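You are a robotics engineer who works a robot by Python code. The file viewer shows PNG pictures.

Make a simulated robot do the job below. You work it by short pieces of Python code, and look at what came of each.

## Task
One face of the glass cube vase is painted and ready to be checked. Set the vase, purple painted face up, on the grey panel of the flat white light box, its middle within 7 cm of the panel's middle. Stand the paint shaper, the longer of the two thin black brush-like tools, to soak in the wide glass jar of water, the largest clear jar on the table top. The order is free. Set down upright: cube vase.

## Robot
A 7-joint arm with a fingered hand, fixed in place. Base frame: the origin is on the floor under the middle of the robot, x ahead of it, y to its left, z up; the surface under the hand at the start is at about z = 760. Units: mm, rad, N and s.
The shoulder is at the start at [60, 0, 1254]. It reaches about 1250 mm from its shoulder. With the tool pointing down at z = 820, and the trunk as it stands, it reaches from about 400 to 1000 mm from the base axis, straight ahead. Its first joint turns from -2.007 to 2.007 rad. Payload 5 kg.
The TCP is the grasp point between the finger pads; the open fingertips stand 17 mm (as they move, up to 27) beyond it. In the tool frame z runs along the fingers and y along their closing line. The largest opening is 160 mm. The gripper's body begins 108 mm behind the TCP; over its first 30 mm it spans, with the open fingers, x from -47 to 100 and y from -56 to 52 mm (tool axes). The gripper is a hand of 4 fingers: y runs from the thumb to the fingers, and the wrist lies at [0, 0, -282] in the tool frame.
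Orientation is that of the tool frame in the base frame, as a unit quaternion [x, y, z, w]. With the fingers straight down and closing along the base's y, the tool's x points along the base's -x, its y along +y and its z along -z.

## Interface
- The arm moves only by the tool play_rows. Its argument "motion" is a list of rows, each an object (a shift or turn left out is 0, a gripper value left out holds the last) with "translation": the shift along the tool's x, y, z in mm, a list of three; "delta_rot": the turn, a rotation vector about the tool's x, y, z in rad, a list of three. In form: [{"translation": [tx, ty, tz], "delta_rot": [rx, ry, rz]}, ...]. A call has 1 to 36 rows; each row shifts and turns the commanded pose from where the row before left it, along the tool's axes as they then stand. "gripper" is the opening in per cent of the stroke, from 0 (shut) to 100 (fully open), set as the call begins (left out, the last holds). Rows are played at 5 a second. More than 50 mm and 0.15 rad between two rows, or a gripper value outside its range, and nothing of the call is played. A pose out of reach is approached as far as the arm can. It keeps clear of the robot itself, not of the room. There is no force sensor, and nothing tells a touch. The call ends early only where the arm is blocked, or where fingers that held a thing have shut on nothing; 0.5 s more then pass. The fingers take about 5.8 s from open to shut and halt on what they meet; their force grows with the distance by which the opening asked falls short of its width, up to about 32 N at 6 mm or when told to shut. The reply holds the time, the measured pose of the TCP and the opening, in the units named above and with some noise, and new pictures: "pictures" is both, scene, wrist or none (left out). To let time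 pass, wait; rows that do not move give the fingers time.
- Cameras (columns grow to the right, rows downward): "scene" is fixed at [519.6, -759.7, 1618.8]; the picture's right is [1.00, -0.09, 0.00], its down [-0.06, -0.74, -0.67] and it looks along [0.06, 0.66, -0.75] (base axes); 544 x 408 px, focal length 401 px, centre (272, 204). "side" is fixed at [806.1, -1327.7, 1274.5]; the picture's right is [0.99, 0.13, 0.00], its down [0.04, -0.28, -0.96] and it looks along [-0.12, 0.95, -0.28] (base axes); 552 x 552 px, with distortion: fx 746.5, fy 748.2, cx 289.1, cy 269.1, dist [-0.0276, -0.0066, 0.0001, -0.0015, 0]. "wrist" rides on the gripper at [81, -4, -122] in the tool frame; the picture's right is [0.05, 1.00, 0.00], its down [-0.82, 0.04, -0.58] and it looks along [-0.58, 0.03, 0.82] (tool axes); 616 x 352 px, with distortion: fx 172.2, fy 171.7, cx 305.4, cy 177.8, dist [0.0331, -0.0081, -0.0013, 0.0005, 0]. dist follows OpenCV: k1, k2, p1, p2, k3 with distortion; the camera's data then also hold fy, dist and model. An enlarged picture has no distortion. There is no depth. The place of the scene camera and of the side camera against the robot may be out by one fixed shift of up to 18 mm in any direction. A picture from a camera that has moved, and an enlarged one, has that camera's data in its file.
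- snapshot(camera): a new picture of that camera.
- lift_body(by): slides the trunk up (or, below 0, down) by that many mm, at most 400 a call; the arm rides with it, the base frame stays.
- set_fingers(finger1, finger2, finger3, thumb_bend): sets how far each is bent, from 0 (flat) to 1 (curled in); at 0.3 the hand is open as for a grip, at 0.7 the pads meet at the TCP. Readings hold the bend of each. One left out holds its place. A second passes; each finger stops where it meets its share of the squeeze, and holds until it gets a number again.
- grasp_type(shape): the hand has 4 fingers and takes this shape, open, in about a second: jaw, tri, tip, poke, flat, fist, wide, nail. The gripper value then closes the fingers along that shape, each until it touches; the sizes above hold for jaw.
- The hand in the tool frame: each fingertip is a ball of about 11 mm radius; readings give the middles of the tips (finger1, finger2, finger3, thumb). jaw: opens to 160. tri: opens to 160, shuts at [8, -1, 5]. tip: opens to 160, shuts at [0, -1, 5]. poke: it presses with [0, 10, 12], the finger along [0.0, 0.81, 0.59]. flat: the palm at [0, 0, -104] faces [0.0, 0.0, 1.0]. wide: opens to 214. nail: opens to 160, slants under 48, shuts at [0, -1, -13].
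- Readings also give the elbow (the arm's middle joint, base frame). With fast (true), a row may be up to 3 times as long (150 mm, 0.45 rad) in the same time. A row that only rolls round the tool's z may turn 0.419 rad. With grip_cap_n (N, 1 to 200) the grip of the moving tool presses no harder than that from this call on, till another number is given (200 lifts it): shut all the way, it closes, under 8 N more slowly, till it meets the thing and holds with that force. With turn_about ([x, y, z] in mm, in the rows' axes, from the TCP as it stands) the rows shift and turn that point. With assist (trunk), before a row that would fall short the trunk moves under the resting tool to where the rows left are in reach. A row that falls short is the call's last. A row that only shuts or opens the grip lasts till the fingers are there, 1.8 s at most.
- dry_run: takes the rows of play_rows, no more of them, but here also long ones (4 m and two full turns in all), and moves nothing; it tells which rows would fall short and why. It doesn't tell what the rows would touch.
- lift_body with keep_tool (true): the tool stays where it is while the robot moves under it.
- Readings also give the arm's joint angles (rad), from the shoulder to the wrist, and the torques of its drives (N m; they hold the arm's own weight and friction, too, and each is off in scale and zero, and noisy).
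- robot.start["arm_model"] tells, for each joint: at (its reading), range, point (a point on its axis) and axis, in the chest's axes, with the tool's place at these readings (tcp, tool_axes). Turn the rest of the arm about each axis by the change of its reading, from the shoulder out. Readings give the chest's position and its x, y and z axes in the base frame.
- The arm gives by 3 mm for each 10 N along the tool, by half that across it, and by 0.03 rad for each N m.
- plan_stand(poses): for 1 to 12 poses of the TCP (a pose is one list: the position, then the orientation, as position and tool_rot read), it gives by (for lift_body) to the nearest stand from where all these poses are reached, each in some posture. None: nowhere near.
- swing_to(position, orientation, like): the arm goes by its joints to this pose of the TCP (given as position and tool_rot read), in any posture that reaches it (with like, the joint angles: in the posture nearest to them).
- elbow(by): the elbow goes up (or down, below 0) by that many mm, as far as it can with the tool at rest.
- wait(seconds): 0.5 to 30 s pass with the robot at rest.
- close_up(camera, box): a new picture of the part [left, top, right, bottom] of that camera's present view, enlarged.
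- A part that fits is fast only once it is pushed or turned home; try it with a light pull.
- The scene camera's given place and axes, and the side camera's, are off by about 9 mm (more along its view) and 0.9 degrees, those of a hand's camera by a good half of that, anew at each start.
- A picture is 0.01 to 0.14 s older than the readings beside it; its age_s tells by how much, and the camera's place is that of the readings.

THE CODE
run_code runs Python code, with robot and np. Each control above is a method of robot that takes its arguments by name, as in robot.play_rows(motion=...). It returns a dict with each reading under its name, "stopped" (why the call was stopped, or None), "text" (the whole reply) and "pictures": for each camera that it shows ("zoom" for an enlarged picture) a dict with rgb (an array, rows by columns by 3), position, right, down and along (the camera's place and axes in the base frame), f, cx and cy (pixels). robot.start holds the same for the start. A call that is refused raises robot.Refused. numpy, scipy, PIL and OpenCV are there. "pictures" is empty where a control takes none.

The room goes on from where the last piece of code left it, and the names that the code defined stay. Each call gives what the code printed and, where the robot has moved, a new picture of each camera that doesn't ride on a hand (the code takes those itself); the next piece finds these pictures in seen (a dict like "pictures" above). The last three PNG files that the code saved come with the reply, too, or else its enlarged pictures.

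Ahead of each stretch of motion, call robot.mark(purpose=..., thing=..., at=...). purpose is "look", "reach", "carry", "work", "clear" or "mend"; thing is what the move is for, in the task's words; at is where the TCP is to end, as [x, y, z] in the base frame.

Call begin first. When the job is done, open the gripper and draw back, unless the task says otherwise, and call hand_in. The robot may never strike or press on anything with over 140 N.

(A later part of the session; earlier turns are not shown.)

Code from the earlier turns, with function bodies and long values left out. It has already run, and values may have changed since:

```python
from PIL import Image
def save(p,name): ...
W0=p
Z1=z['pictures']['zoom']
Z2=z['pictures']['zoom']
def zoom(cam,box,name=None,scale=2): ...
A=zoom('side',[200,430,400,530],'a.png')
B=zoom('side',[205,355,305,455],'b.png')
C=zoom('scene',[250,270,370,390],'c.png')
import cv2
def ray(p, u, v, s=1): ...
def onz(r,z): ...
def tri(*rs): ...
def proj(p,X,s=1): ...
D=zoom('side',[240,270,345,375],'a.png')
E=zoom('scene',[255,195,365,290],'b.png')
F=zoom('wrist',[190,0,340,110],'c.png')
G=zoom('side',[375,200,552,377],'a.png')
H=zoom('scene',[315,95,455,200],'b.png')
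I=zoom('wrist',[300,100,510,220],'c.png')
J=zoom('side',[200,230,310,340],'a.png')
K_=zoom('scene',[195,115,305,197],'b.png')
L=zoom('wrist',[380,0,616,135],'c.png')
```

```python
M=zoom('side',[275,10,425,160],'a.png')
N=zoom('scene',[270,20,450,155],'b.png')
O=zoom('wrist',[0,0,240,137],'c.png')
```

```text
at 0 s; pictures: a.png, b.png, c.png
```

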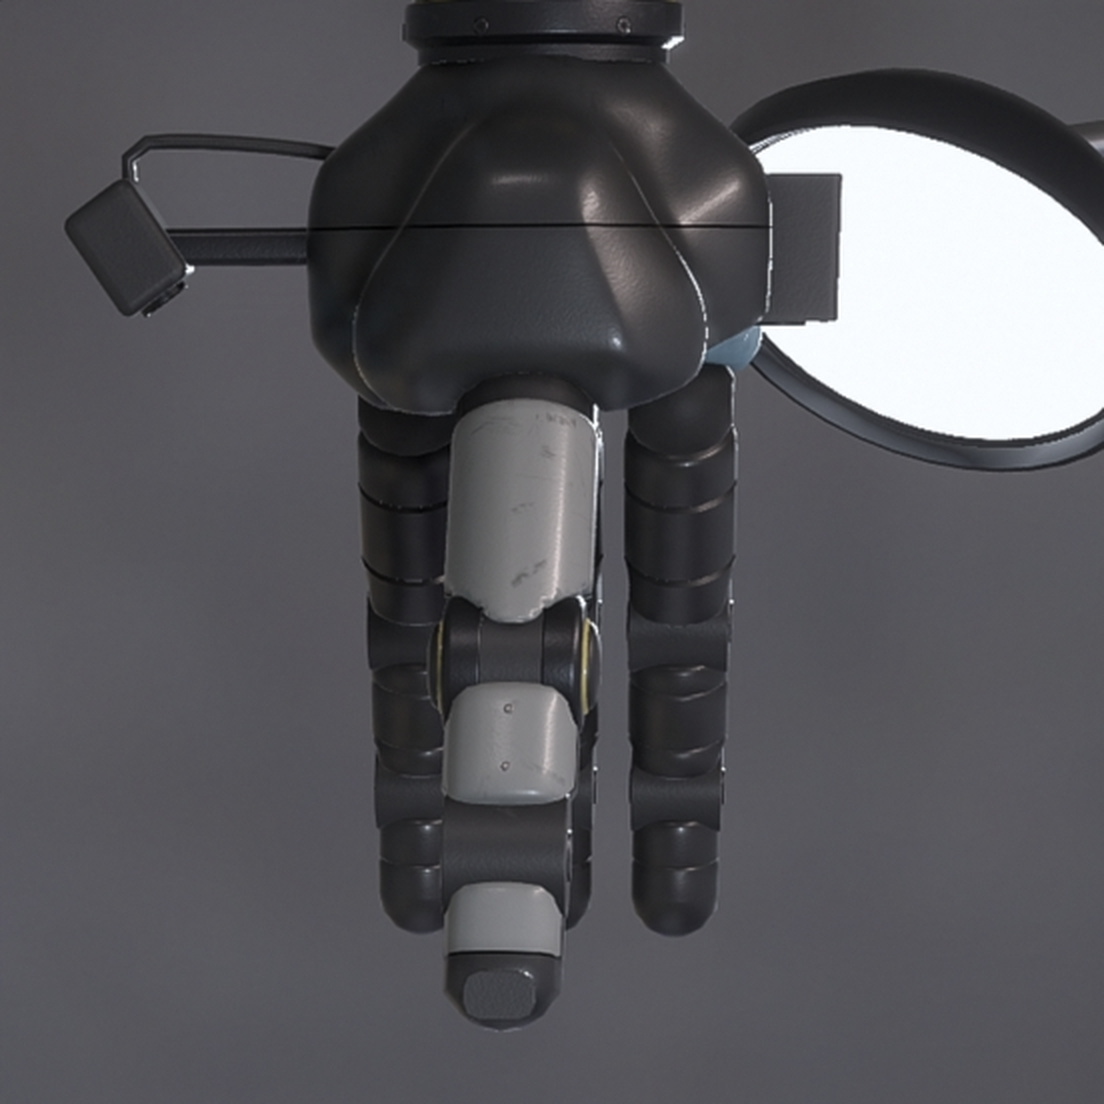

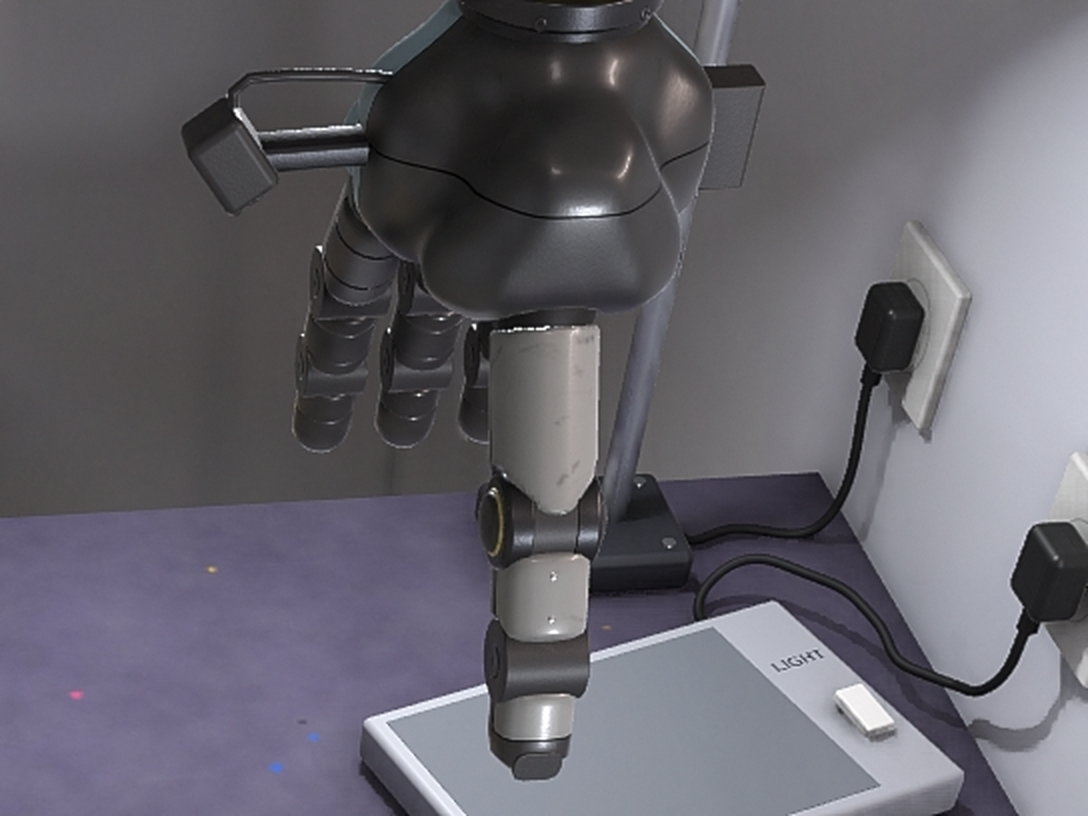

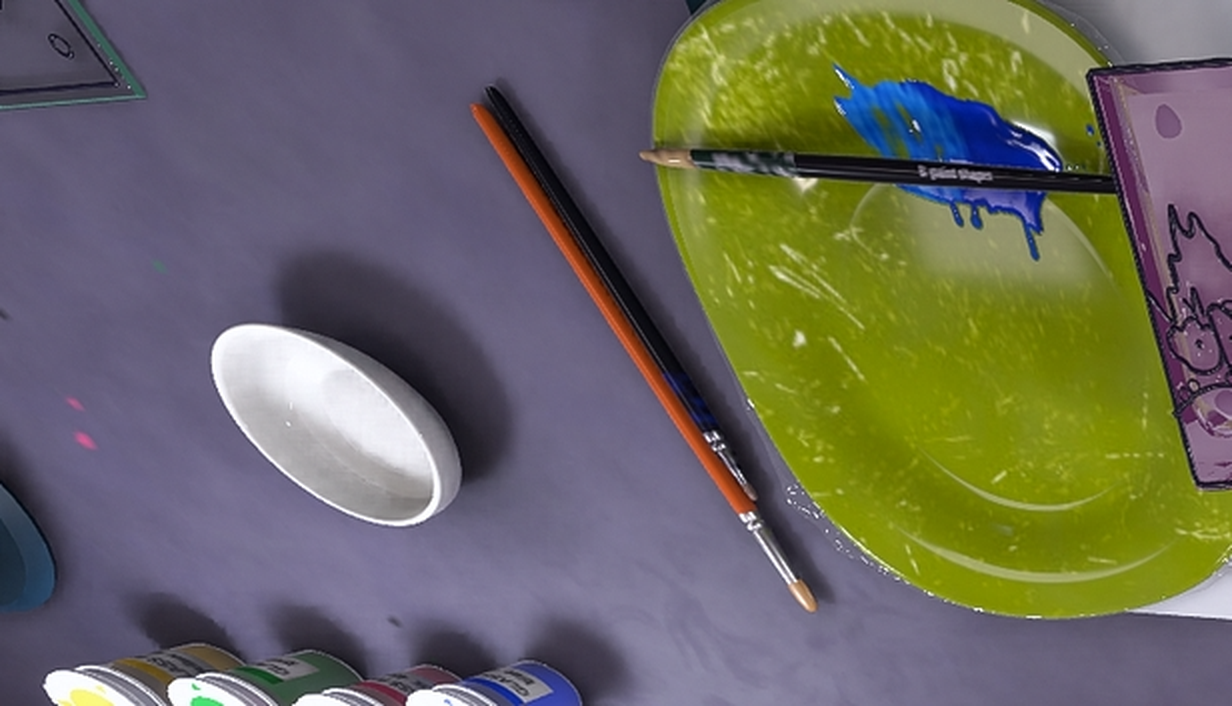

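```python
from scipy.spatial.transform import Rotation as R
from scipy.optimize import least_squares
S0=robot.start
def pose_of(r): return np.array(r['position'],float),R.from_quat(r['tool_rot'])
P0,R0=pose_of(S0)
for p in (A,B,D,G,J,M,Z2): p['cam']='side'
for p in (C,E,H,K_,N,Z1): p['cam']='scene'
for p in (F,I,L,O,W0): p['cam']='wrist'
obs={
 'butt':[(B,685,129),(C,447,64)],
 'tip':[(B,381,918),(C,556,729),(O,642,156)],
 'fer0':[(B,421,818),(C,544,652),(O,692,158)],
 'fer1':[(B,487,652),(C,520,513),(O,795,165)],
 'cBL':[(D,207,140),(E,258,161),(F,775,24),(J,598,535)],
 'cBR':[(D,915,150),(E,662,101),(F,805,577)],
 'cFR':[(D,934,385),(E,792,428),(F,413,600)],
 'cFL':[(D,143,380),(E,356,506),(F,272,60),(J,540,765)],
 'dBL':[(D,265,185),(E,314,206),(F,707,100)],
 'dFL':[(D,232,351),(E,383,442),(F,373,124)],
 'fl1':[(D,652,208),(E,548,212),(F,670,411)],
 'fl2':[(D,628,353),(E,611,418),(F,416,415)],
 'pFL':[(G,248,614),(H,341,568),(I,448,296)],
 'pFR':[(G,851,576),(H,782,427),(I,464,597)],
 'pBL':[(G,103,484),(H,147,346)],
 'pBR':[(G,658,450),(H,568,223)],
 'papBR':[(G,89,724),(H,218,682),(I,404,174)],
 'papBL':[(J,430,799),(K_,486,729)],
 'T_b1':[(G,384,804),(H,487,778),(I,250,330)],
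 'T_b2':[(G,613,724),(H,622,616),(I,367,455)],
 'T_g':[(G,271,770),(H,384,735),(I,310,276)],
 'T_p1':[(G,431,859),(I,167,344)],
 'T_p2':[(G,544,864),(I,159,395)],
 'T_y':[(G,861,782),(H,833,682)],
 'T_b3':[(G,12,538),(H,54,365),(I,822,140),(L,305,641)],
 'T_b4':[(H,6,404),(I,798,84),(L,283,593)],
 'T_s1':[(J,797,388),(K_,529,110),(L,866,66)],
 'T_s2':[(J,795,455),(K_,561,207),(L,718,82)],
 'T_s3':[(J,936,417),(K_,638,140),(L,744,181)],
 'T_p3':[(D,876,84),(K_,867,200),(L,538,381)],
 'T_k':[(K_,692,404),(L,409,179)],
 'T_y2':[(N,211,569),(L,627,599),(I,1192,92)],
 'stick':[(G,758,408),(H,871,536),(I,206,638)],
 'otip':[(A,1040,612),(Z1,2*448,2*368),(O,814,610)],
 'obutt':[(A,84,694),(O,475,107)],
 'kbutt':[(A,68,669),(O,490,89)],
 'ktip':[(A,786,608),(O,755,498)],
 'drip':[(B,785,521),(C,558,300),(O,1036,257),(F,200,302)],
 'drip2':[(B,685,593),(C,538,366),(O,977,225),(F,123,260)],
 'drip3':[(B,668,620),(C,540,388),(O,959,222),(F,100,258)],
 'pdot':[(B,514,284),(C,412,181),(F,270,134),(O,1089,129)],
 'pl1':[(B,266,603),(C,406,463),(O,836,66)],
 'jar':[(J,376,262),(K_,367,319)],
 'scr1':[(M,508,708),(H,362,158),(N,553,576)],
 'scr2':[(M,505,766),(H,359,213),(N,551,620)],
 'lamp1':[(G,633,396),(H,510,116)],
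 'lamp2':[(G,616,352),(H,472,38)],
 'f1':[(M,422,893),(N,320,424)],
 'f2':[(N,403,420)],
 'f3':[(M,674,894)],
}
ft=np.array([[30,90,6.5],[0,90,6.5],[-30,90,6.5]])
known={n:(P0+R0.apply(f),1.0) for n,f in zip(('f1','f2','f3'),ft)}
corr={c:np.zeros(6) for c in('scene','side','wrist')}
def camfix(p,corr):
    c=corr[p['cam']]
    Rm=np.stack([p['right'],p['down'],p['along']],1)
    U,_,Vt=np.linalg.svd(Rm);Rm=U@Vt
    return np.array(p['position'])+Rm@c[:3], Rm@R.from_rotvec(c[3:]).as_matrix()
def norm_xy(p,u,v,s=2):
    u=u/s;v=v/s;fx=p['f'];fy=p.get('fy',fx)
    if 'dist' in p:
        K=np.array([[fx,0,p['cx']],[0,fy,p['cy']],[0,0,1.]])
        return cv2.undistortPointsIter(np.array([[[u,v]]],float),K,np.array(p['dist'],float),None,None,(3,100,1e-9))[0,0]
    return np.array([(u-p['cx'])/fx,(v-p['cy'])/fy])
def ray(p,u,v,s=2):
    o,Rm=camfix(p,corr);d=Rm@np.append(norm_xy(p,u,v,s),1);return o,d/np.linalg.norm(d)
def proj(p,X,s=2):
    o,Rm=camfix(p,corr);c=(np.atleast_2d(X)-o)@Rm
    fx=p['f'];fy=p.get('fy',fx)
    K=np.array([[fx,0,p['cx']],[0,fy,p['cy']],[0,0,1.]])
    return cv2.projectPoints(c.astype(float),np.zeros(3),np.zeros(3),K,np.array(p.get('dist',np.zeros(5)),float))[0][:,0]*s
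def bundle(verbose=True):
    global corr,PT,ZT
    names=list(obs)
    X0=[known[n][0] if n in known else tri(*[ray(*o) for o in obs[n]])[0] for n in names]
    pics={id(o[0]):o[0] for n in names for o in obs[n]}
    ol=[(i,id(o[0]),(lambda d:d/np.linalg.norm(d))(np.append(norm_xy(*o),1)),max(1.0/o[0]['f'],0.0004)) for i,n in enumerate(names) for o in obs[n]]
    def res(x):
        c={'scene':x[0:6],'side':x[6:12],'wrist':x[12:18]};zt=x[18];sh=x[19:22];X=x[22:].reshape(-1,3)
        cf={k:camfix(p,c) for k,p in pics.items()}
        r=[]
        for i,k,d,sg in ol:
            o,Rm=cf[k];v=(X[i]-o)@Rm;v/=np.linalg.norm(v);r+=list((v-d)/sg)
        for i,n in enumerate(names):
            if n in known: r+=list((X[i]-known[n][0])/known[n][1])
            if n.startswith('T_'): r.append((X[i,2]-zt)/0.3)
        for k,p in(('scene',C),('side',A)):
            Rm=np.stack([p['right'],p['down'],p['along']],1)
            r+=list((c[k][:3]-sh@Rm)/np.array([5,5,8]))+list(c[k][3:]/0.01)
        r+=list(sh/8)+list(c['wrist'][:3]/3)+list(c['wrist'][3:]/0.006)+[(zt-760)/5]
        return np.array(r)
    x0=np.concatenate([corr['scene'],corr['side'],corr['wrist'],[760],np.zeros(3),np.ravel(X0)])
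    s=least_squares(res,x0,x_scale='jac',loss='soft_l1',f_scale=2)
    x=s.x;corr={'scene':x[0:6],'side':x[6:12],'wrist':x[12:18]};ZT=x[18]
    PT={n:x[22+3*i:25+3*i] for i,n in enumerate(names)}
    sd=np.sqrt(np.diag(np.linalg.pinv(s.jac.T@s.jac)))
    print('cost',s.cost,'zt',ZT,sd[18],'shift',x[19:22])
    for k in corr: print(k,corr[k][:3],np.degrees(corr[k][3:]).round(2).tolist())
    if verbose:
        for i,n in enumerate(names):
            print(n,PT[n],sd[22+3*i:25+3*i],[round(float(np.linalg.norm(proj(o[0],PT[n])[0]-o[1:])),1) for o in obs[n]])
bundle()
```

```text
cost 21.209530954352047 zt 759.9368099279825 2.5868022255261813 shift [-2.2 -0.6 -7.5]
scene [-3.4  6.3 12.2] [0.54, 0.49, 0.37]
side [-2.1  8.1 -2. ] [0.03, -0.4, 0.08]
wrist [-6.7 -5.8  6.1] [0.32, -0.29, -0.34]
butt [ 622.7 -258.8  788.6] [1.7 2.7 2.7] [0.5, 0.5]
tip [ 623.6 -483.3  786.3] [2.4 3.6 2.9] [1.7, 1.6, 1.8]
fer0 [ 623.9 -461.4  787.7] [2.3 3.4 2.9] [0.9, 1.1, 3.6]
fer1 [ 623.8 -419.1  788. ] [2.2 3.2 2.8] [2.1, 2.3, 4.9]
cBL [ 590.1 -134.   885.9] [1.4 2.1 1.9] [3.3, 3.3, 3.6, 2.4]
cBR [ 705.  -124.4  886.2] [1.1 2.  1.9] [1.7, 1.9, 1.4]
cFR [ 717.7 -239.5  886.2] [1.4 2.3 2. ] [1.0, 0.9, 0.8]
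cFL [ 601.9 -252.6  886.1] [1.6 2.4 2.1] [2.3, 1.3, 1.8, 0.7]
dBL [ 603.1 -150.6  884. ] [1.4 2.1 2. ] [1.9, 1.4, 1.7]
dFL [ 611.7 -231.8  884. ] [1.5 2.3 2.1] [2.1, 1.2, 2.4]
fl1 [ 666.6 -161.6  886.6] [1.2 2.1 1.9] [1.1, 1.1, 0.9]
fl2 [ 671.4 -231.2  886. ] [1.4 2.3 2. ] [1.5, 1.3, 1.4]
pFL [863.3 104.2 790.5] [1.6 2.7 2.5] [0.3, 0.7, 0.4]
pFR [1062.1  170.8  789.8] [2.6 3.3 2.8] [0.2, 0.2, 0.1]
pBL [816.4 246.3 789.6] [1.8 4.  2.8] [0.3, 0.4]
pBR [1015.1  311.9  790.1] [2.7 4.5 3. ] [0.3, 0.4]
papBR [813.4  77.7 759.9] [1.5 2.7 2.7] [0.3, 0.7, 0.7]
papBL [516.6  81.5 759.9] [1.9 3.1 2.8] [0.4, 0.3]
T_b1 [903.2  17.1 759.9] [1.7 2.5 2.6] [0.3, 0.7, 0.7]
T_b2 [980.2  98.9 760. ] [2.2 2.9 2.6] [0.9, 0.5, 1.5]
T_g [870.   42.9 759.9] [1.6 2.5 2.6] [0.3, 0.5, 0.2]
T_p1 [914.6 -27.1 759.9] [1.8 2.5 2.6] [0.2, 0.1]
T_p2 [947.4 -27.5 760. ] [1.9 2.5 2.6] [0.3, 0.2]
T_y [1050.5   54.9  759.9] [2.6 3.1 2.6] [0.3, 0.4]
T_b3 [784.9 274.  759.9] [1.8 3.6 2.6] [1.3, 0.7, 0.7, 1.0]
T_b4 [760.4 250.3 759.9] [1.8 3.5 2.6] [0.2, 0.5, 0.6]
T_s1 [547.  385.1 759.9] [2.4 4.6 2.6] [0.3, 0.2, 1.1]
T_s2 [554.7 329.6 759.9] [2.3 4.1 2.6] [0.4, 0.3, 1.4]
T_s3 [583.7 364.3 760. ] [2.3 4.4 2.6] [0.8, 0.3, 0.4]
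T_p3 [659.3 323.4 759.9] [2.  4.  2.6] [1.7, 0.2, 1.7]
T_k [590.6 222.9 759.9] [1.9 3.3 2.6] [0.5, 1.4]
T_y2 [753.1 435.2 759.9] [2.4 5.  2.6] [0.6, 0.8, 0.8]
stick [1001.2   -9.5  897. ] [2.  2.4 1.9] [0.2, 0.2, 0.4]
otip [ 816.2 -510.5  766.7] [2.5 3.8 2.9] [0.4, 1.9, 1.9]
obutt [ 609.7 -565.1  763.5] [2.7 4.2 3.3] [0.3, 2.7]
kbutt [ 603.8 -555.4  763.1] [2.7 4.1 3.2] [0.2, 1.7]
ktip [ 759.5 -515.5  766.4] [2.4 3.9 3. ] [0.2, 1.2]
drip [ 649.5 -340.   768.5] [1.9 2.9 2.8] [0.3, 0.4, 0.9, 0.6]
drip2 [ 639.4 -362.6  768.6] [2.  3.  2.8] [1.4, 0.6, 1.3, 1.1]
drip3 [ 638.7 -370.3  768.5] [2.  3.  2.8] [0.4, 0.3, 0.9, 1.4]
pdot [ 605.3 -299.4  782. ] [1.9 2.7 2.7] [0.7, 0.8, 0.3, 0.6]
pl1 [ 591.  -396.4  781. ] [2.2 3.2 2.8] [0.7, 0.3, 2.6]
jar [490.  167.5 848.8] [2.  3.4 2.3] [0.4, 0.3]
scr1 [ 732.9 -178.7 1186.5] [1.  2.1 1.1] [1.1, 0.8, 0.5]
scr2 [ 732.8 -184.3 1175.2] [1.1 2.1 1.1] [0.9, 0.9, 0.4]
lamp1 [1015.4  399.   785.7] [2.9 5.2 3.2] [0.3, 0.4]
lamp2 [1015.4  462.1  785.8] [3.1 5.7 3.3] [0.5, 0.7]
f1 [ 701.8   -3.  1130.3] [0.7 1.  0.7] [0.4, 0.9]
f2 [ 731.8   -3.1 1130.4] [0.8 0.9 0.8] [0.5]
f3 [ 762.2   -3.2 1130.6] [0.7 1.  0.8] [0.6]
at 0 s; pictures: none, as the robot has not moved
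```

```python
def zoom(cam,box,name=None,scale=2):
    p=robot.close_up(camera=cam,box=box)['pictures']['zoom'];p['cam']=cam
    if name: big(p,scale).save(name)
    return p
def big(p,scale=2):
    im=Image.fromarray(p['rgb']); return im.resize((im.width*scale,im.height*scale),Image.LANCZOS)
Q=zoom('side',[360,0,510,150],'a.png')
Q2=zoom('scene',[290,0,450,120],'b.png')
Q3=zoom('wrist',[110,100,616,352],'c.png')
def onx_tool(r,x,P=P0,Rr=R0):
    o,d=r;o=Rr.inv().apply(o-P);d=Rr.inv().apply(d);return o+d*(x-o[0])/d[0]
for n,uv,x in(('th1',(358,436),17),('th2',(372,352),13),('pip',(1005,380),41),('dip',(925,300),41)):
    print(n,onx_tool(ray(W0,*uv),x))
print('th1',onx_tool(ray(H,281,87),17),'th2',onx_tool(ray(H,285,268),13))
print('pip',onx_tool(ray(N,317,280),41),'dip',onx_tool(ray(N,301,365),41))
print('lens',R0.inv().apply(tri(ray(M,168,298),ray(N,256,200))[0]-P0))
print('fit wrist cam',R0.inv().apply(camfix(W0,corr)[0]-P0))
print(proj(I,P0+R0.apply(ft)))
```

```text
th1 [ 17.  -65.3 -60.8]
th2 [ 13.  -85.3 -22.3]
pip [ 41.   71.3 -59.2]
dip [ 41.   83.4 -21. ]
th1 [ 17.  -74.4 -63. ] th2 [ 13.  -87.9 -22.1]
pip [ 41.   73.  -59.6] dip [ 41.   83.8 -21.8]
lens [  80.    -8.  -131.2]
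fit wrist cam [  81.6   -9.8 -115.7]
[[801.5 282.4]
 [703.6 469.6]
 [625.8 618.2]]
at 0 s; pictures: a.png, b.png, c.png
```

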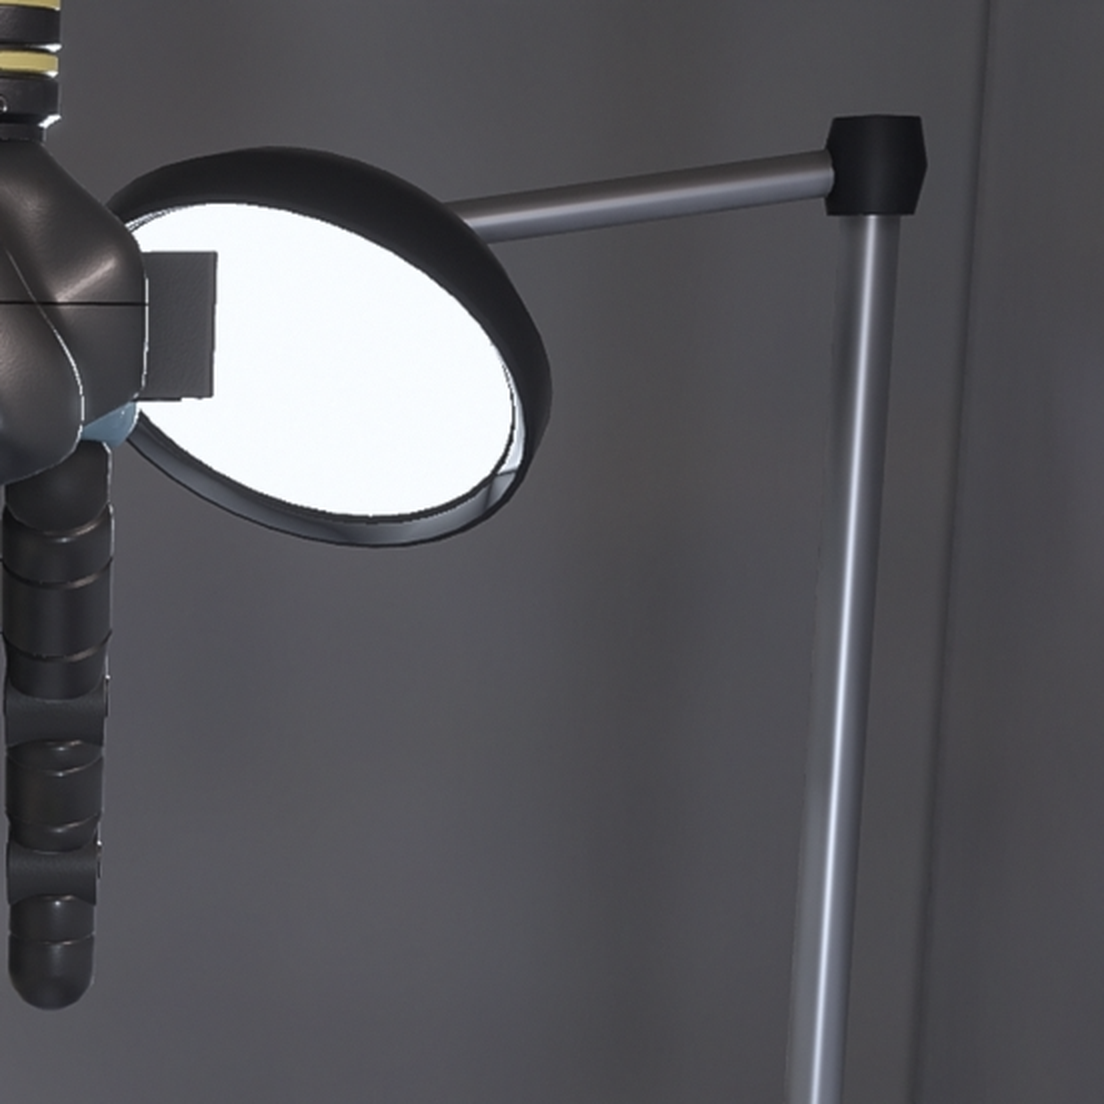

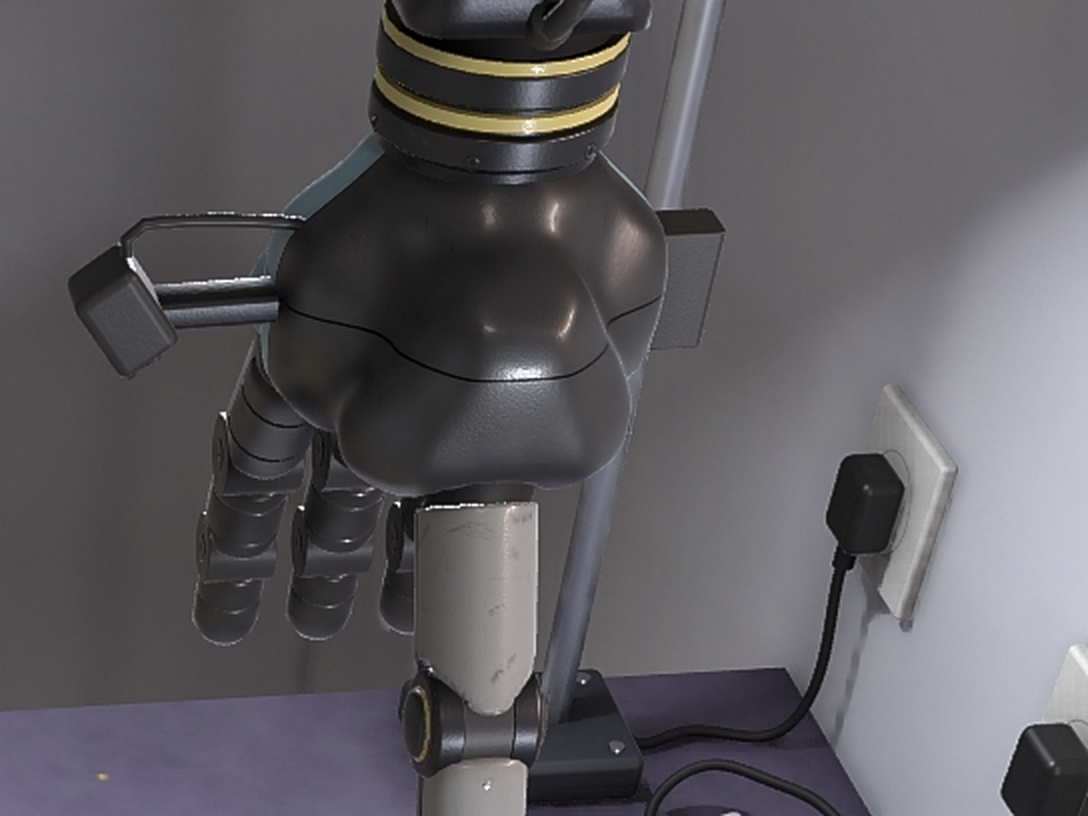

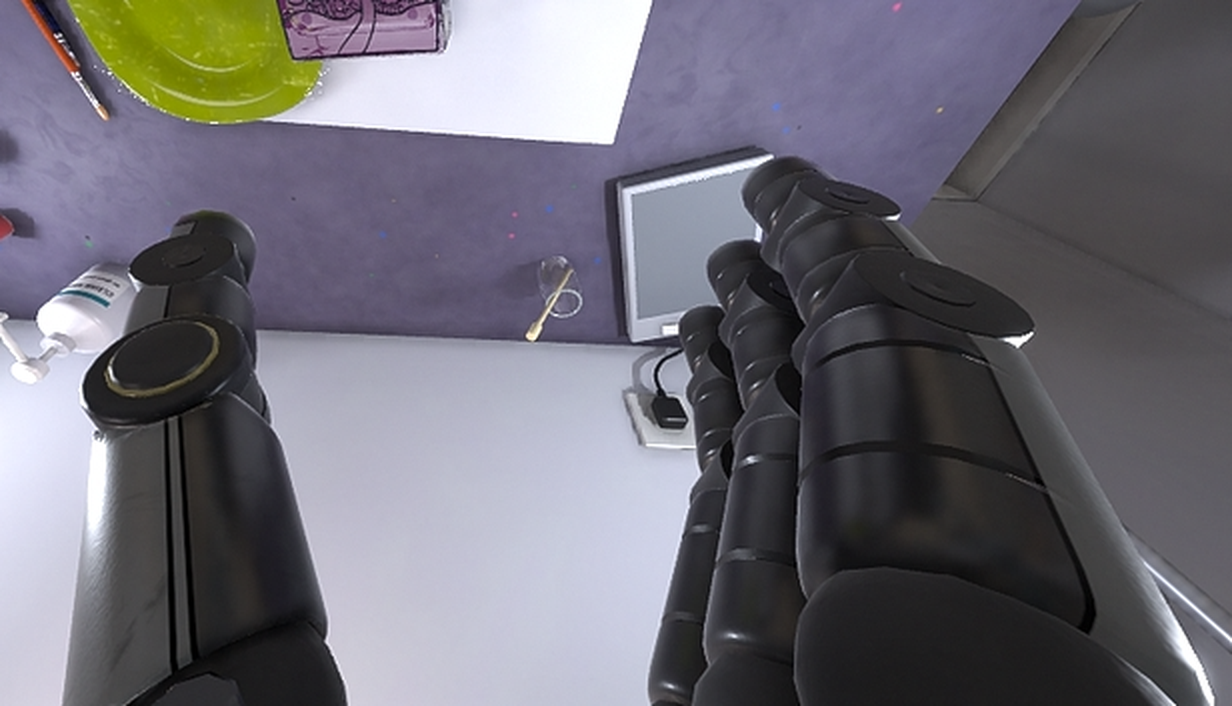

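```python
def ony(r,y):
    o,d=r; return o+d*(y-o[1])/d[1]
print('pole base',onz(ray(G,557,372),786))
print('pole top',ony(ray(Q,875,165),430))
for y in (150,200,250,300,350,400,430):
    print(y,'c',ony(ray(Q,320,360),y),'right',ony(ray(Q,550,390),y),'bottom',ony(ray(Q,375,547),y),'top',ony(ray(Q,290,147),y))
Q4=zoom('scene',[380,150,490,260])
im=big(Q4); a=np.array(im).astype(float); a=np.clip((a-60)*3.5,0,255).astype(np.uint8); Image.fromarray(a).save('a.png')
Q5=zoom('side',[440,270,552,382])
im=big(Q5); a=np.array(im).astype(float); a=np.clip((a-60)*3.5,0,255).astype(np.uint8); Image.fromarray(a).save('b.png')
a=np.array(big(K_)).astype(float); a=np.clip((a-50)*3.5,0,255).astype(np.uint8); Image.fromarray(a).save('c.png')
print('jar rim',[onz(ray(K_,*uv),849) for uv in((262,322),(473,316),(370,250),(365,390),(272,322),(463,316))])
print('jar body',ony(ray(J,222,500),167),ony(ray(J,540,500),167),'water',ony(ray(J,380,427),167),'bottom',ony(ray(J,384,660),167),ony(ray(J,384,710),135),ony(ray(J,384,690),135))
print('cup',tri(ray(E,412,74),ray(F,1087,356)))
print('small jar',tri(ray(G,720,562),ray(H,771,573),ray(I,286,559)))
print('wall',onz(ray(H,1088,680),760),onz(ray(H,705,26),760))
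```

```text
pole base [989.9 429.2 786. ]
pole top [ 989.3  430.  1327.5]
150 c [ 822.8  150.  1271.1] right [ 881.8  150.  1263.5] bottom [ 838.9  150.  1224.3] top [ 813.1  150.  1323.5]
200 c [ 823.4  200.  1271.3] right [ 884.4  200.  1263.4] bottom [ 840.   200.  1222.8] top [ 813.4  200.  1325.4]
250 c [ 824.1  250.  1271.4] right [ 887.   250.  1263.2] bottom [ 841.2  250.  1221.4] top [ 813.7  250.  1327.3]
300 c [ 824.7  300.  1271.5] right [ 889.6  300.  1263.1] bottom [ 842.3  300.  1219.9] top [ 814.   300.  1329.2]
350 c [ 825.3  350.  1271.6] right [ 892.2  350.  1263. ] bottom [ 843.5  350.  1218.5] top [ 814.3  350.  1331.1]
400 c [ 825.9  400.  1271.8] right [ 894.8  400.  1262.9] bottom [ 844.7  400.  1217. ] top [ 814.6  400.  1333. ]
430 c [ 826.3  430.  1271.9] right [ 896.4  430.  1262.8] bottom [ 845.4  430.  1216.2] top [ 814.8  430.  1334.2]
jar rim [array([459. , 168.9, 849. ]), array([521.4, 165.8, 849. ]), array([491.9, 199.8, 849. ]), array([488.5, 135.2, 849. ]), array([462. , 168.6, 849. ]), array([518.5, 166.1, 849. ])]
jar body [455.2 167.  795. ] [524.3 167.  797.6] water [490.  167.  812.6] bottom [489.7 167.  760.4] [496.2 135.  760.1] [496.3 135.  764.5]
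cup (array([648.2, -41.3, 813.6]), [0.2, 0.2])
small jar (array([1001.1,   41.3,  833.9]), [0.0, 0.3, 0.3])
wall [1149.    46.5  760. ] [1146.   499.7  760. ]
at 0 s; pictures: a.png, b.png, c.png
```

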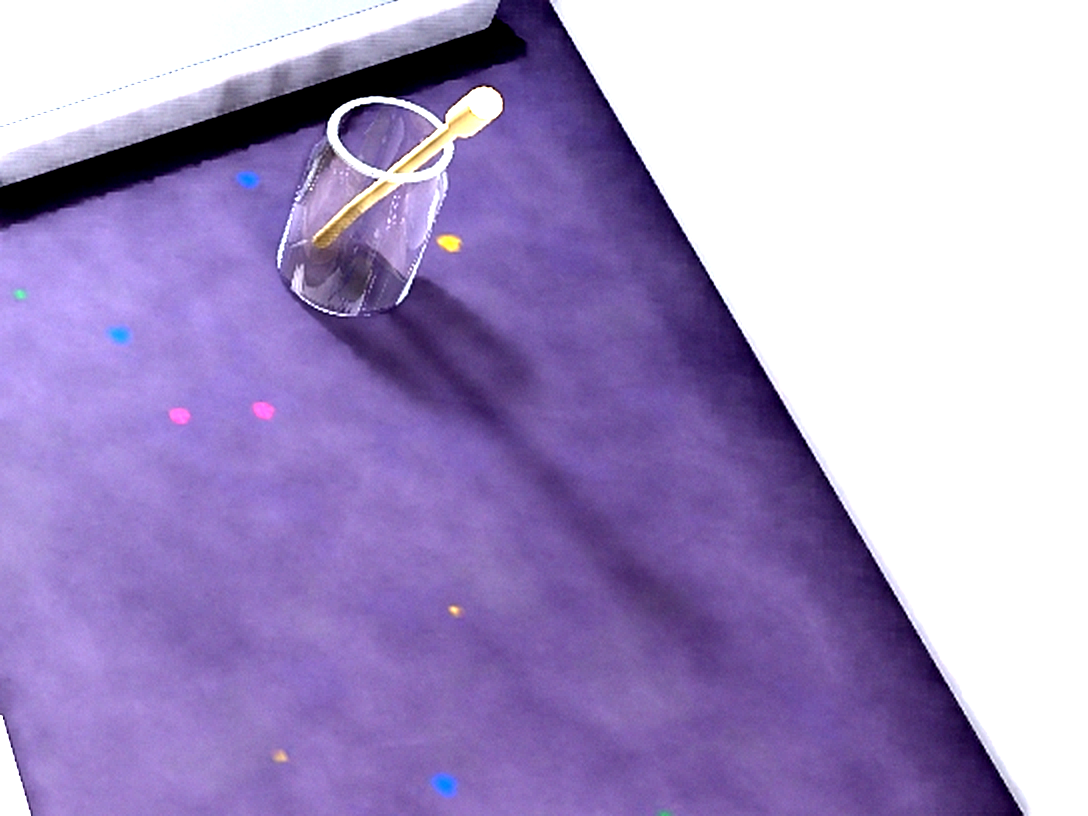

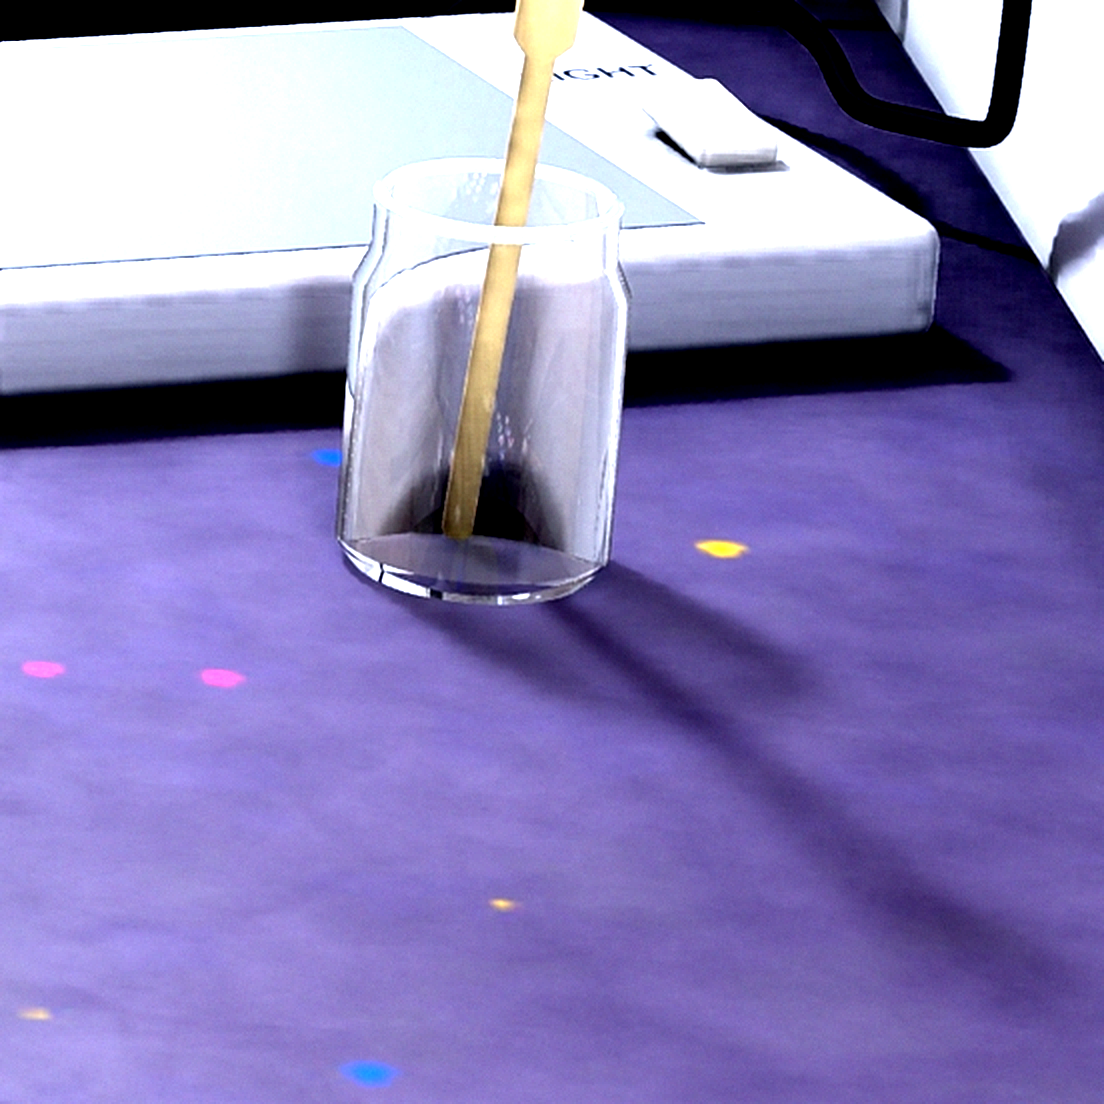

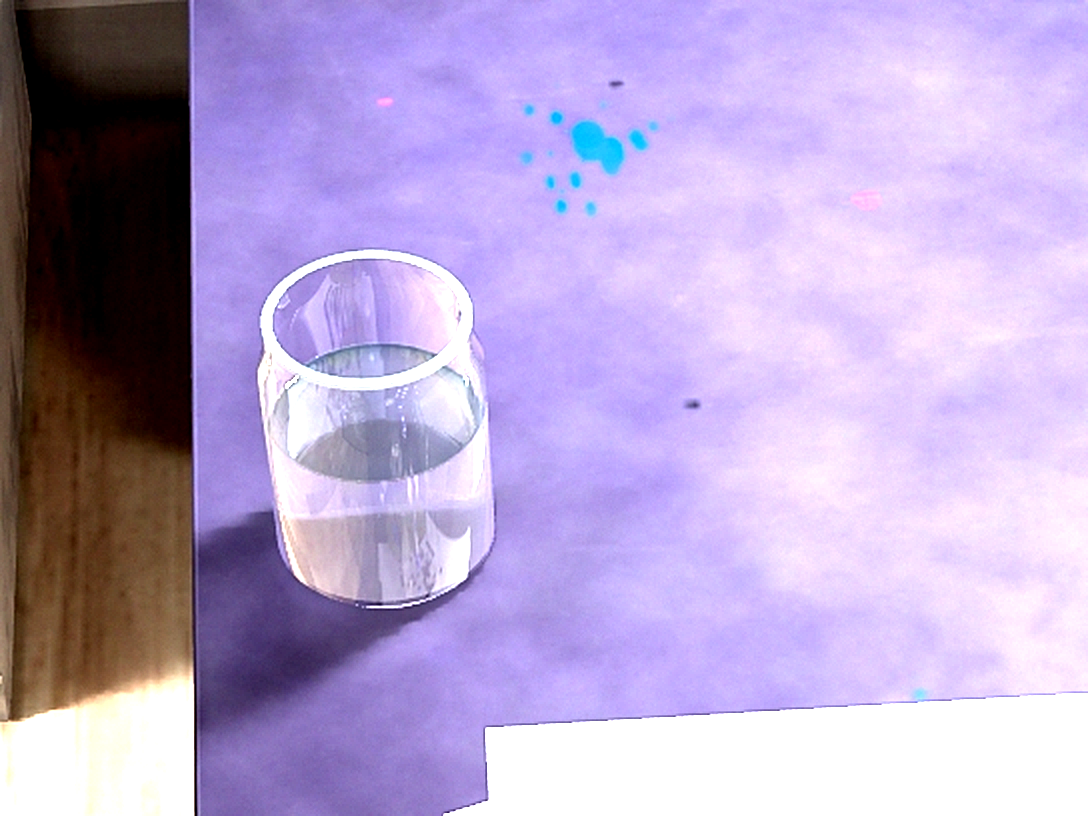

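```python
def back(sh,ob,z=1265):
    return sh+(ob-sh)*(z-sh[2])/(ob[2]-sh[2])
print('stick',back(onz(ray(Q4,705,650),760),PT['stick']),back(onz(ray(Q5,1040,985),760),PT['stick']))
cr=onz(ray(Q5,937,235),787);print(cr,back(onz(ray(Q5,1008,378),760),cr))
a=onz(ray(K_,480,572),760);b=onz(ray(K_,205,722),760);a2=onz(ray(K_,272,513),760);b2=onz(ray(K_,200,545),760)
for p,q in((a,b),(a2,b2)): print(p,q,q+(p-q)*(825-q[0])/(p[0]-q[0]))
print('cup',back(onz(ray(F,950,272),762),np.array([648.2,-41.3,813.6])))
am=S0['arm_model']
def fk(q,chest=np.array([0,0,1254.])):
    pts=[np.array(p,float) for p in am['point']]+[np.array(am['tcp'],float)]
    ax=[np.array(a,float) for a in am['axis']];T=np.array(am['tool_axes']).T
    for i in range(7):
        Rm=R.from_rotvec(ax[i]/np.linalg.norm(ax[i])*(q[i]-am['at'][i])).as_matrix()
        for j in range(i+1,8): pts[j]=pts[i]+Rm@(pts[j]-pts[i])
        for j in range(i+1,7): ax[j]=Rm@ax[j]
        T=Rm@T
    return np.array(pts)+chest,T
print(fk(S0['joint angles']))
pc=np.mean([PT[k] for k in('pFL','pFR','pBL','pBR')],0);print(pc,np.degrees(np.arctan2(*(PT['pFR']-PT['pFL'])[[1,0]])))
print(proj(dict(S0['pictures']['scene'],cam='scene'),np.array([[842,y,1220] for y in(200,300,400,450)]),1))
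print(proj(W0,np.array([[885,y,1250] for y in(200,300,400,450)]),2))
```

```text
stick [ 817.8  382.  1265. ] [ 810.8  374.9 1265. ]
[1110.7  177.9  787. ] [ 851.8  390.9 1265. ]
[518.2 150.1 760. ] [433.   92.4 760. ] [825.  357.9 760. ]
[454.3 183.5 760. ] [431.6 170.7 760. ] [825.  392.1 760. ]
cup [ 833.7  335.2 1265. ]
(array([[  59.9,    0. , 1154.1],
       [  59.9,    0. , 1254.1],
       [ 131.8,  -23.2, 1383.3],
       [ 337.3,  -78.6, 1663.9],
       [ 480.6,  -87.4, 1608.9],
       [ 730.5,  -91.4, 1419.9],
       [ 730.5,  -91.4, 1349.9],
       [ 730.5,  -91.3, 1138.2]]), array([[-1.,  0.,  0.],
       [ 0.,  1.,  0.],
       [-0.,  0., -1.]]))
[939.2 208.3 790. ] 18.510641424489208
[[369.6   6.9]
 [359.3  -9.1]
 [350.3 -23.2]
 [346.2 -29.5]]
[[1235.5  794.4]
 [1175.7  655.3]
 [ 670.1  374.9]
 [ 153.2  163.1]]
at 0 s; pictures: none, as the robot has not moved
```

```python
from scipy.spatial.transform import Slerp
from scipy.interpolate import CubicSpline, PchipInterpolator
DOWN=R.from_quat([0,1,0,0])
def yaw(d): return R.from_euler('z',d,degrees=True)
def rx(d): return R.from_euler('x',d,degrees=True)
CP,CR=P0.copy(),DOWN
def rows_from(poses,P=None,Rr=None):
    P=CP if P is None else P;Rr=CR if Rr is None else Rr;rows=[]
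    for p,r in poses:
        rows.append({'translation':Rr.inv().apply(np.array(p)-P).tolist(),'delta_rot':(Rr.inv()*r).as_rotvec().tolist()});P,Rr=np.array(p,float),r
    return rows
def ease(n):
    t=np.arange(1,n+1)/n; return (1-np.cos(np.pi*t))/2
def bez(ctrl,t):
    c=np.array(ctrl,float)
    while len(c)>1: c=c[:-1]*(1-t)+c[1:]*t
    return c[0]
def curve(ctrl,R1,n,r0=0,r1=1,P=None,Rr=None):
    P=CP if P is None else P;Rr=CR if Rr is None else Rr
    ctrl=[P]+list(ctrl);tt=np.linspace(0,1,300);pp=np.array([bez(ctrl,t) for t in tt])
    s=np.concatenate([[0],np.cumsum(np.linalg.norm(np.diff(pp,axis=0),axis=1)+1e-9)]);s/=s[-1]
    sl=Slerp([0,1],R.concatenate([Rr,R1]));out=[]
    for e in ease(n):
        u=float(np.clip((e-r0)/(r1-r0),0,1))
        out.append((bez(ctrl,np.interp(e,s,tt)),sl(u)))
    return out
def steps(rows): return round(max(np.linalg.norm(r['translation']) for r in rows),1),round(max(np.linalg.norm(r['delta_rot']) for r in rows),3)
LOG=[]
def play(poses,**kw):
    global CP,CR,last
    rows=rows_from(poses);last=robot.play_rows(motion=rows,**kw);LOG.append(last)
    CP,CR=np.array(poses[-1][0],float),poses[-1][1]
    p,r=pose_of(last)
    print(last['text']);print('stopped',last['stopped'],'err',p-CP,np.degrees((r*CR.inv()).as_rotvec()))
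    return last
cc=np.mean([PT[k] for k in('cFL','cFR','cBL','cBR')],0);print(cc)
CY=5.8;Rc=yaw(CY)*DOWN
gc=cc+yaw(CY).apply([18,0,0]);gc[2]=868
pre=gc+[0,0,65]
path=curve([pre+[0,0,90],pre],Rc,9)
print(steps(rows_from(path)))
Rp=yaw(18.5)*DOWN;gp=pc+yaw(18.5).apply([17,0,0]);gp[2]=868+27
print(robot.dry_run(motion=rows_from(path+[(gc,Rc),(gc+[0,0,100],Rc),(gp+[0,0,70],Rp),(gp,Rp)]))['text'])
```

```text
[ 653.7 -187.6  886.1]
(np.float64(41.1), np.float64(0.018))
every row is in reach
fingertips at the last pose, as now bent (base frame): [[897.0, 291.0, 889.0], [926.0, 300.0, 889.0], [954.0, 310.0, 889.0], [984.0, 128.0, 892.0]]
at 0 s; pictures: scene, side
```

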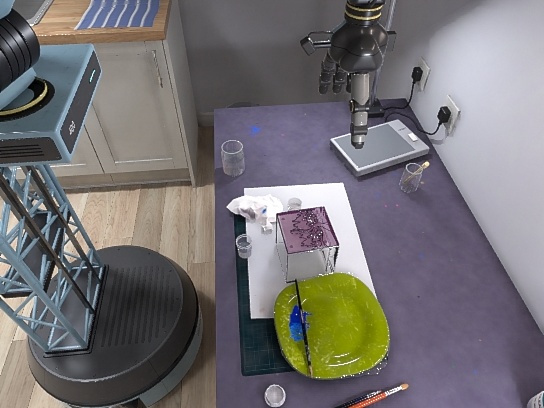

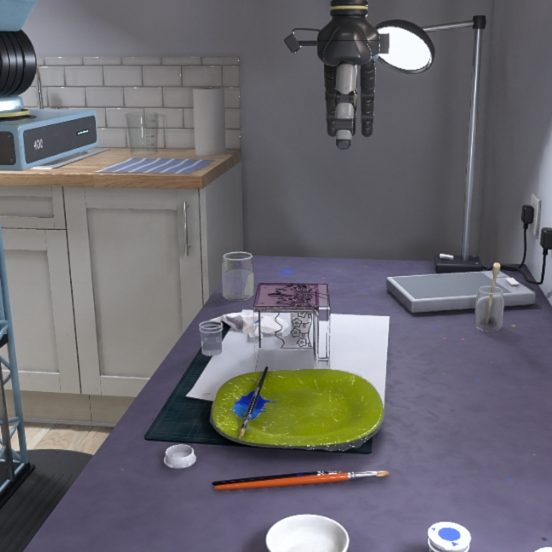

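```python
robot.mark(purpose='reach',thing='glass cube vase',at=gc.tolist())
play(path,gripper=88)
def snap(cam,name=None):
    p=robot.snapshot(camera=cam)['pictures'][cam];p['cam']=cam
    if name: big(p).save(name)
    return p
W1=snap('wrist','a.png');r1=last
S1=zoom('side',[220,160,400,340],'b.png')
E1=zoom('scene',[230,120,410,255],'c.png')
```

```text
t: 2.4
position: [670.2, -183.5, 934.5]
tool_rot: [-0.049, 0.999, 0.0, 0.0]
finger_gap: 139.7
shape: jaw
bend: [0.35, 0.35, 0.35, 0.35]
fingertips: [[30.5, 80.5, 5.8], [-0.1, 81.2, 6.4], [-30.0, 80.5, 6.1], [-0.6, -83.2, 4.2]]
joint angles: [0.436, 0.75, 0.187, 1.874, -0.255, 0.539, -1.749]
joint torques: [-1.62, -63.96, -3.85, -10.32, 0.63, 0.47, 0.23]
elbow: [400.1, -150.8, 1589.5]
joints allow a turn about the tool's z of: [5.934, -1.92]
trunk travel left (down, up): [-609.0, 381.0]
chest position: [0.3, -0.1, 1253.9]
chest axes: [[1.0, 0.0, 0.0], [0.0, 1.0, 0.0], [0.0, 0.0, 1.0]]
stopped None err [-1.4  2.3  1.5] [ 0.   0.  -0.2]
at 2 s; pictures: scene, side, a.png, b.png, c.png
```

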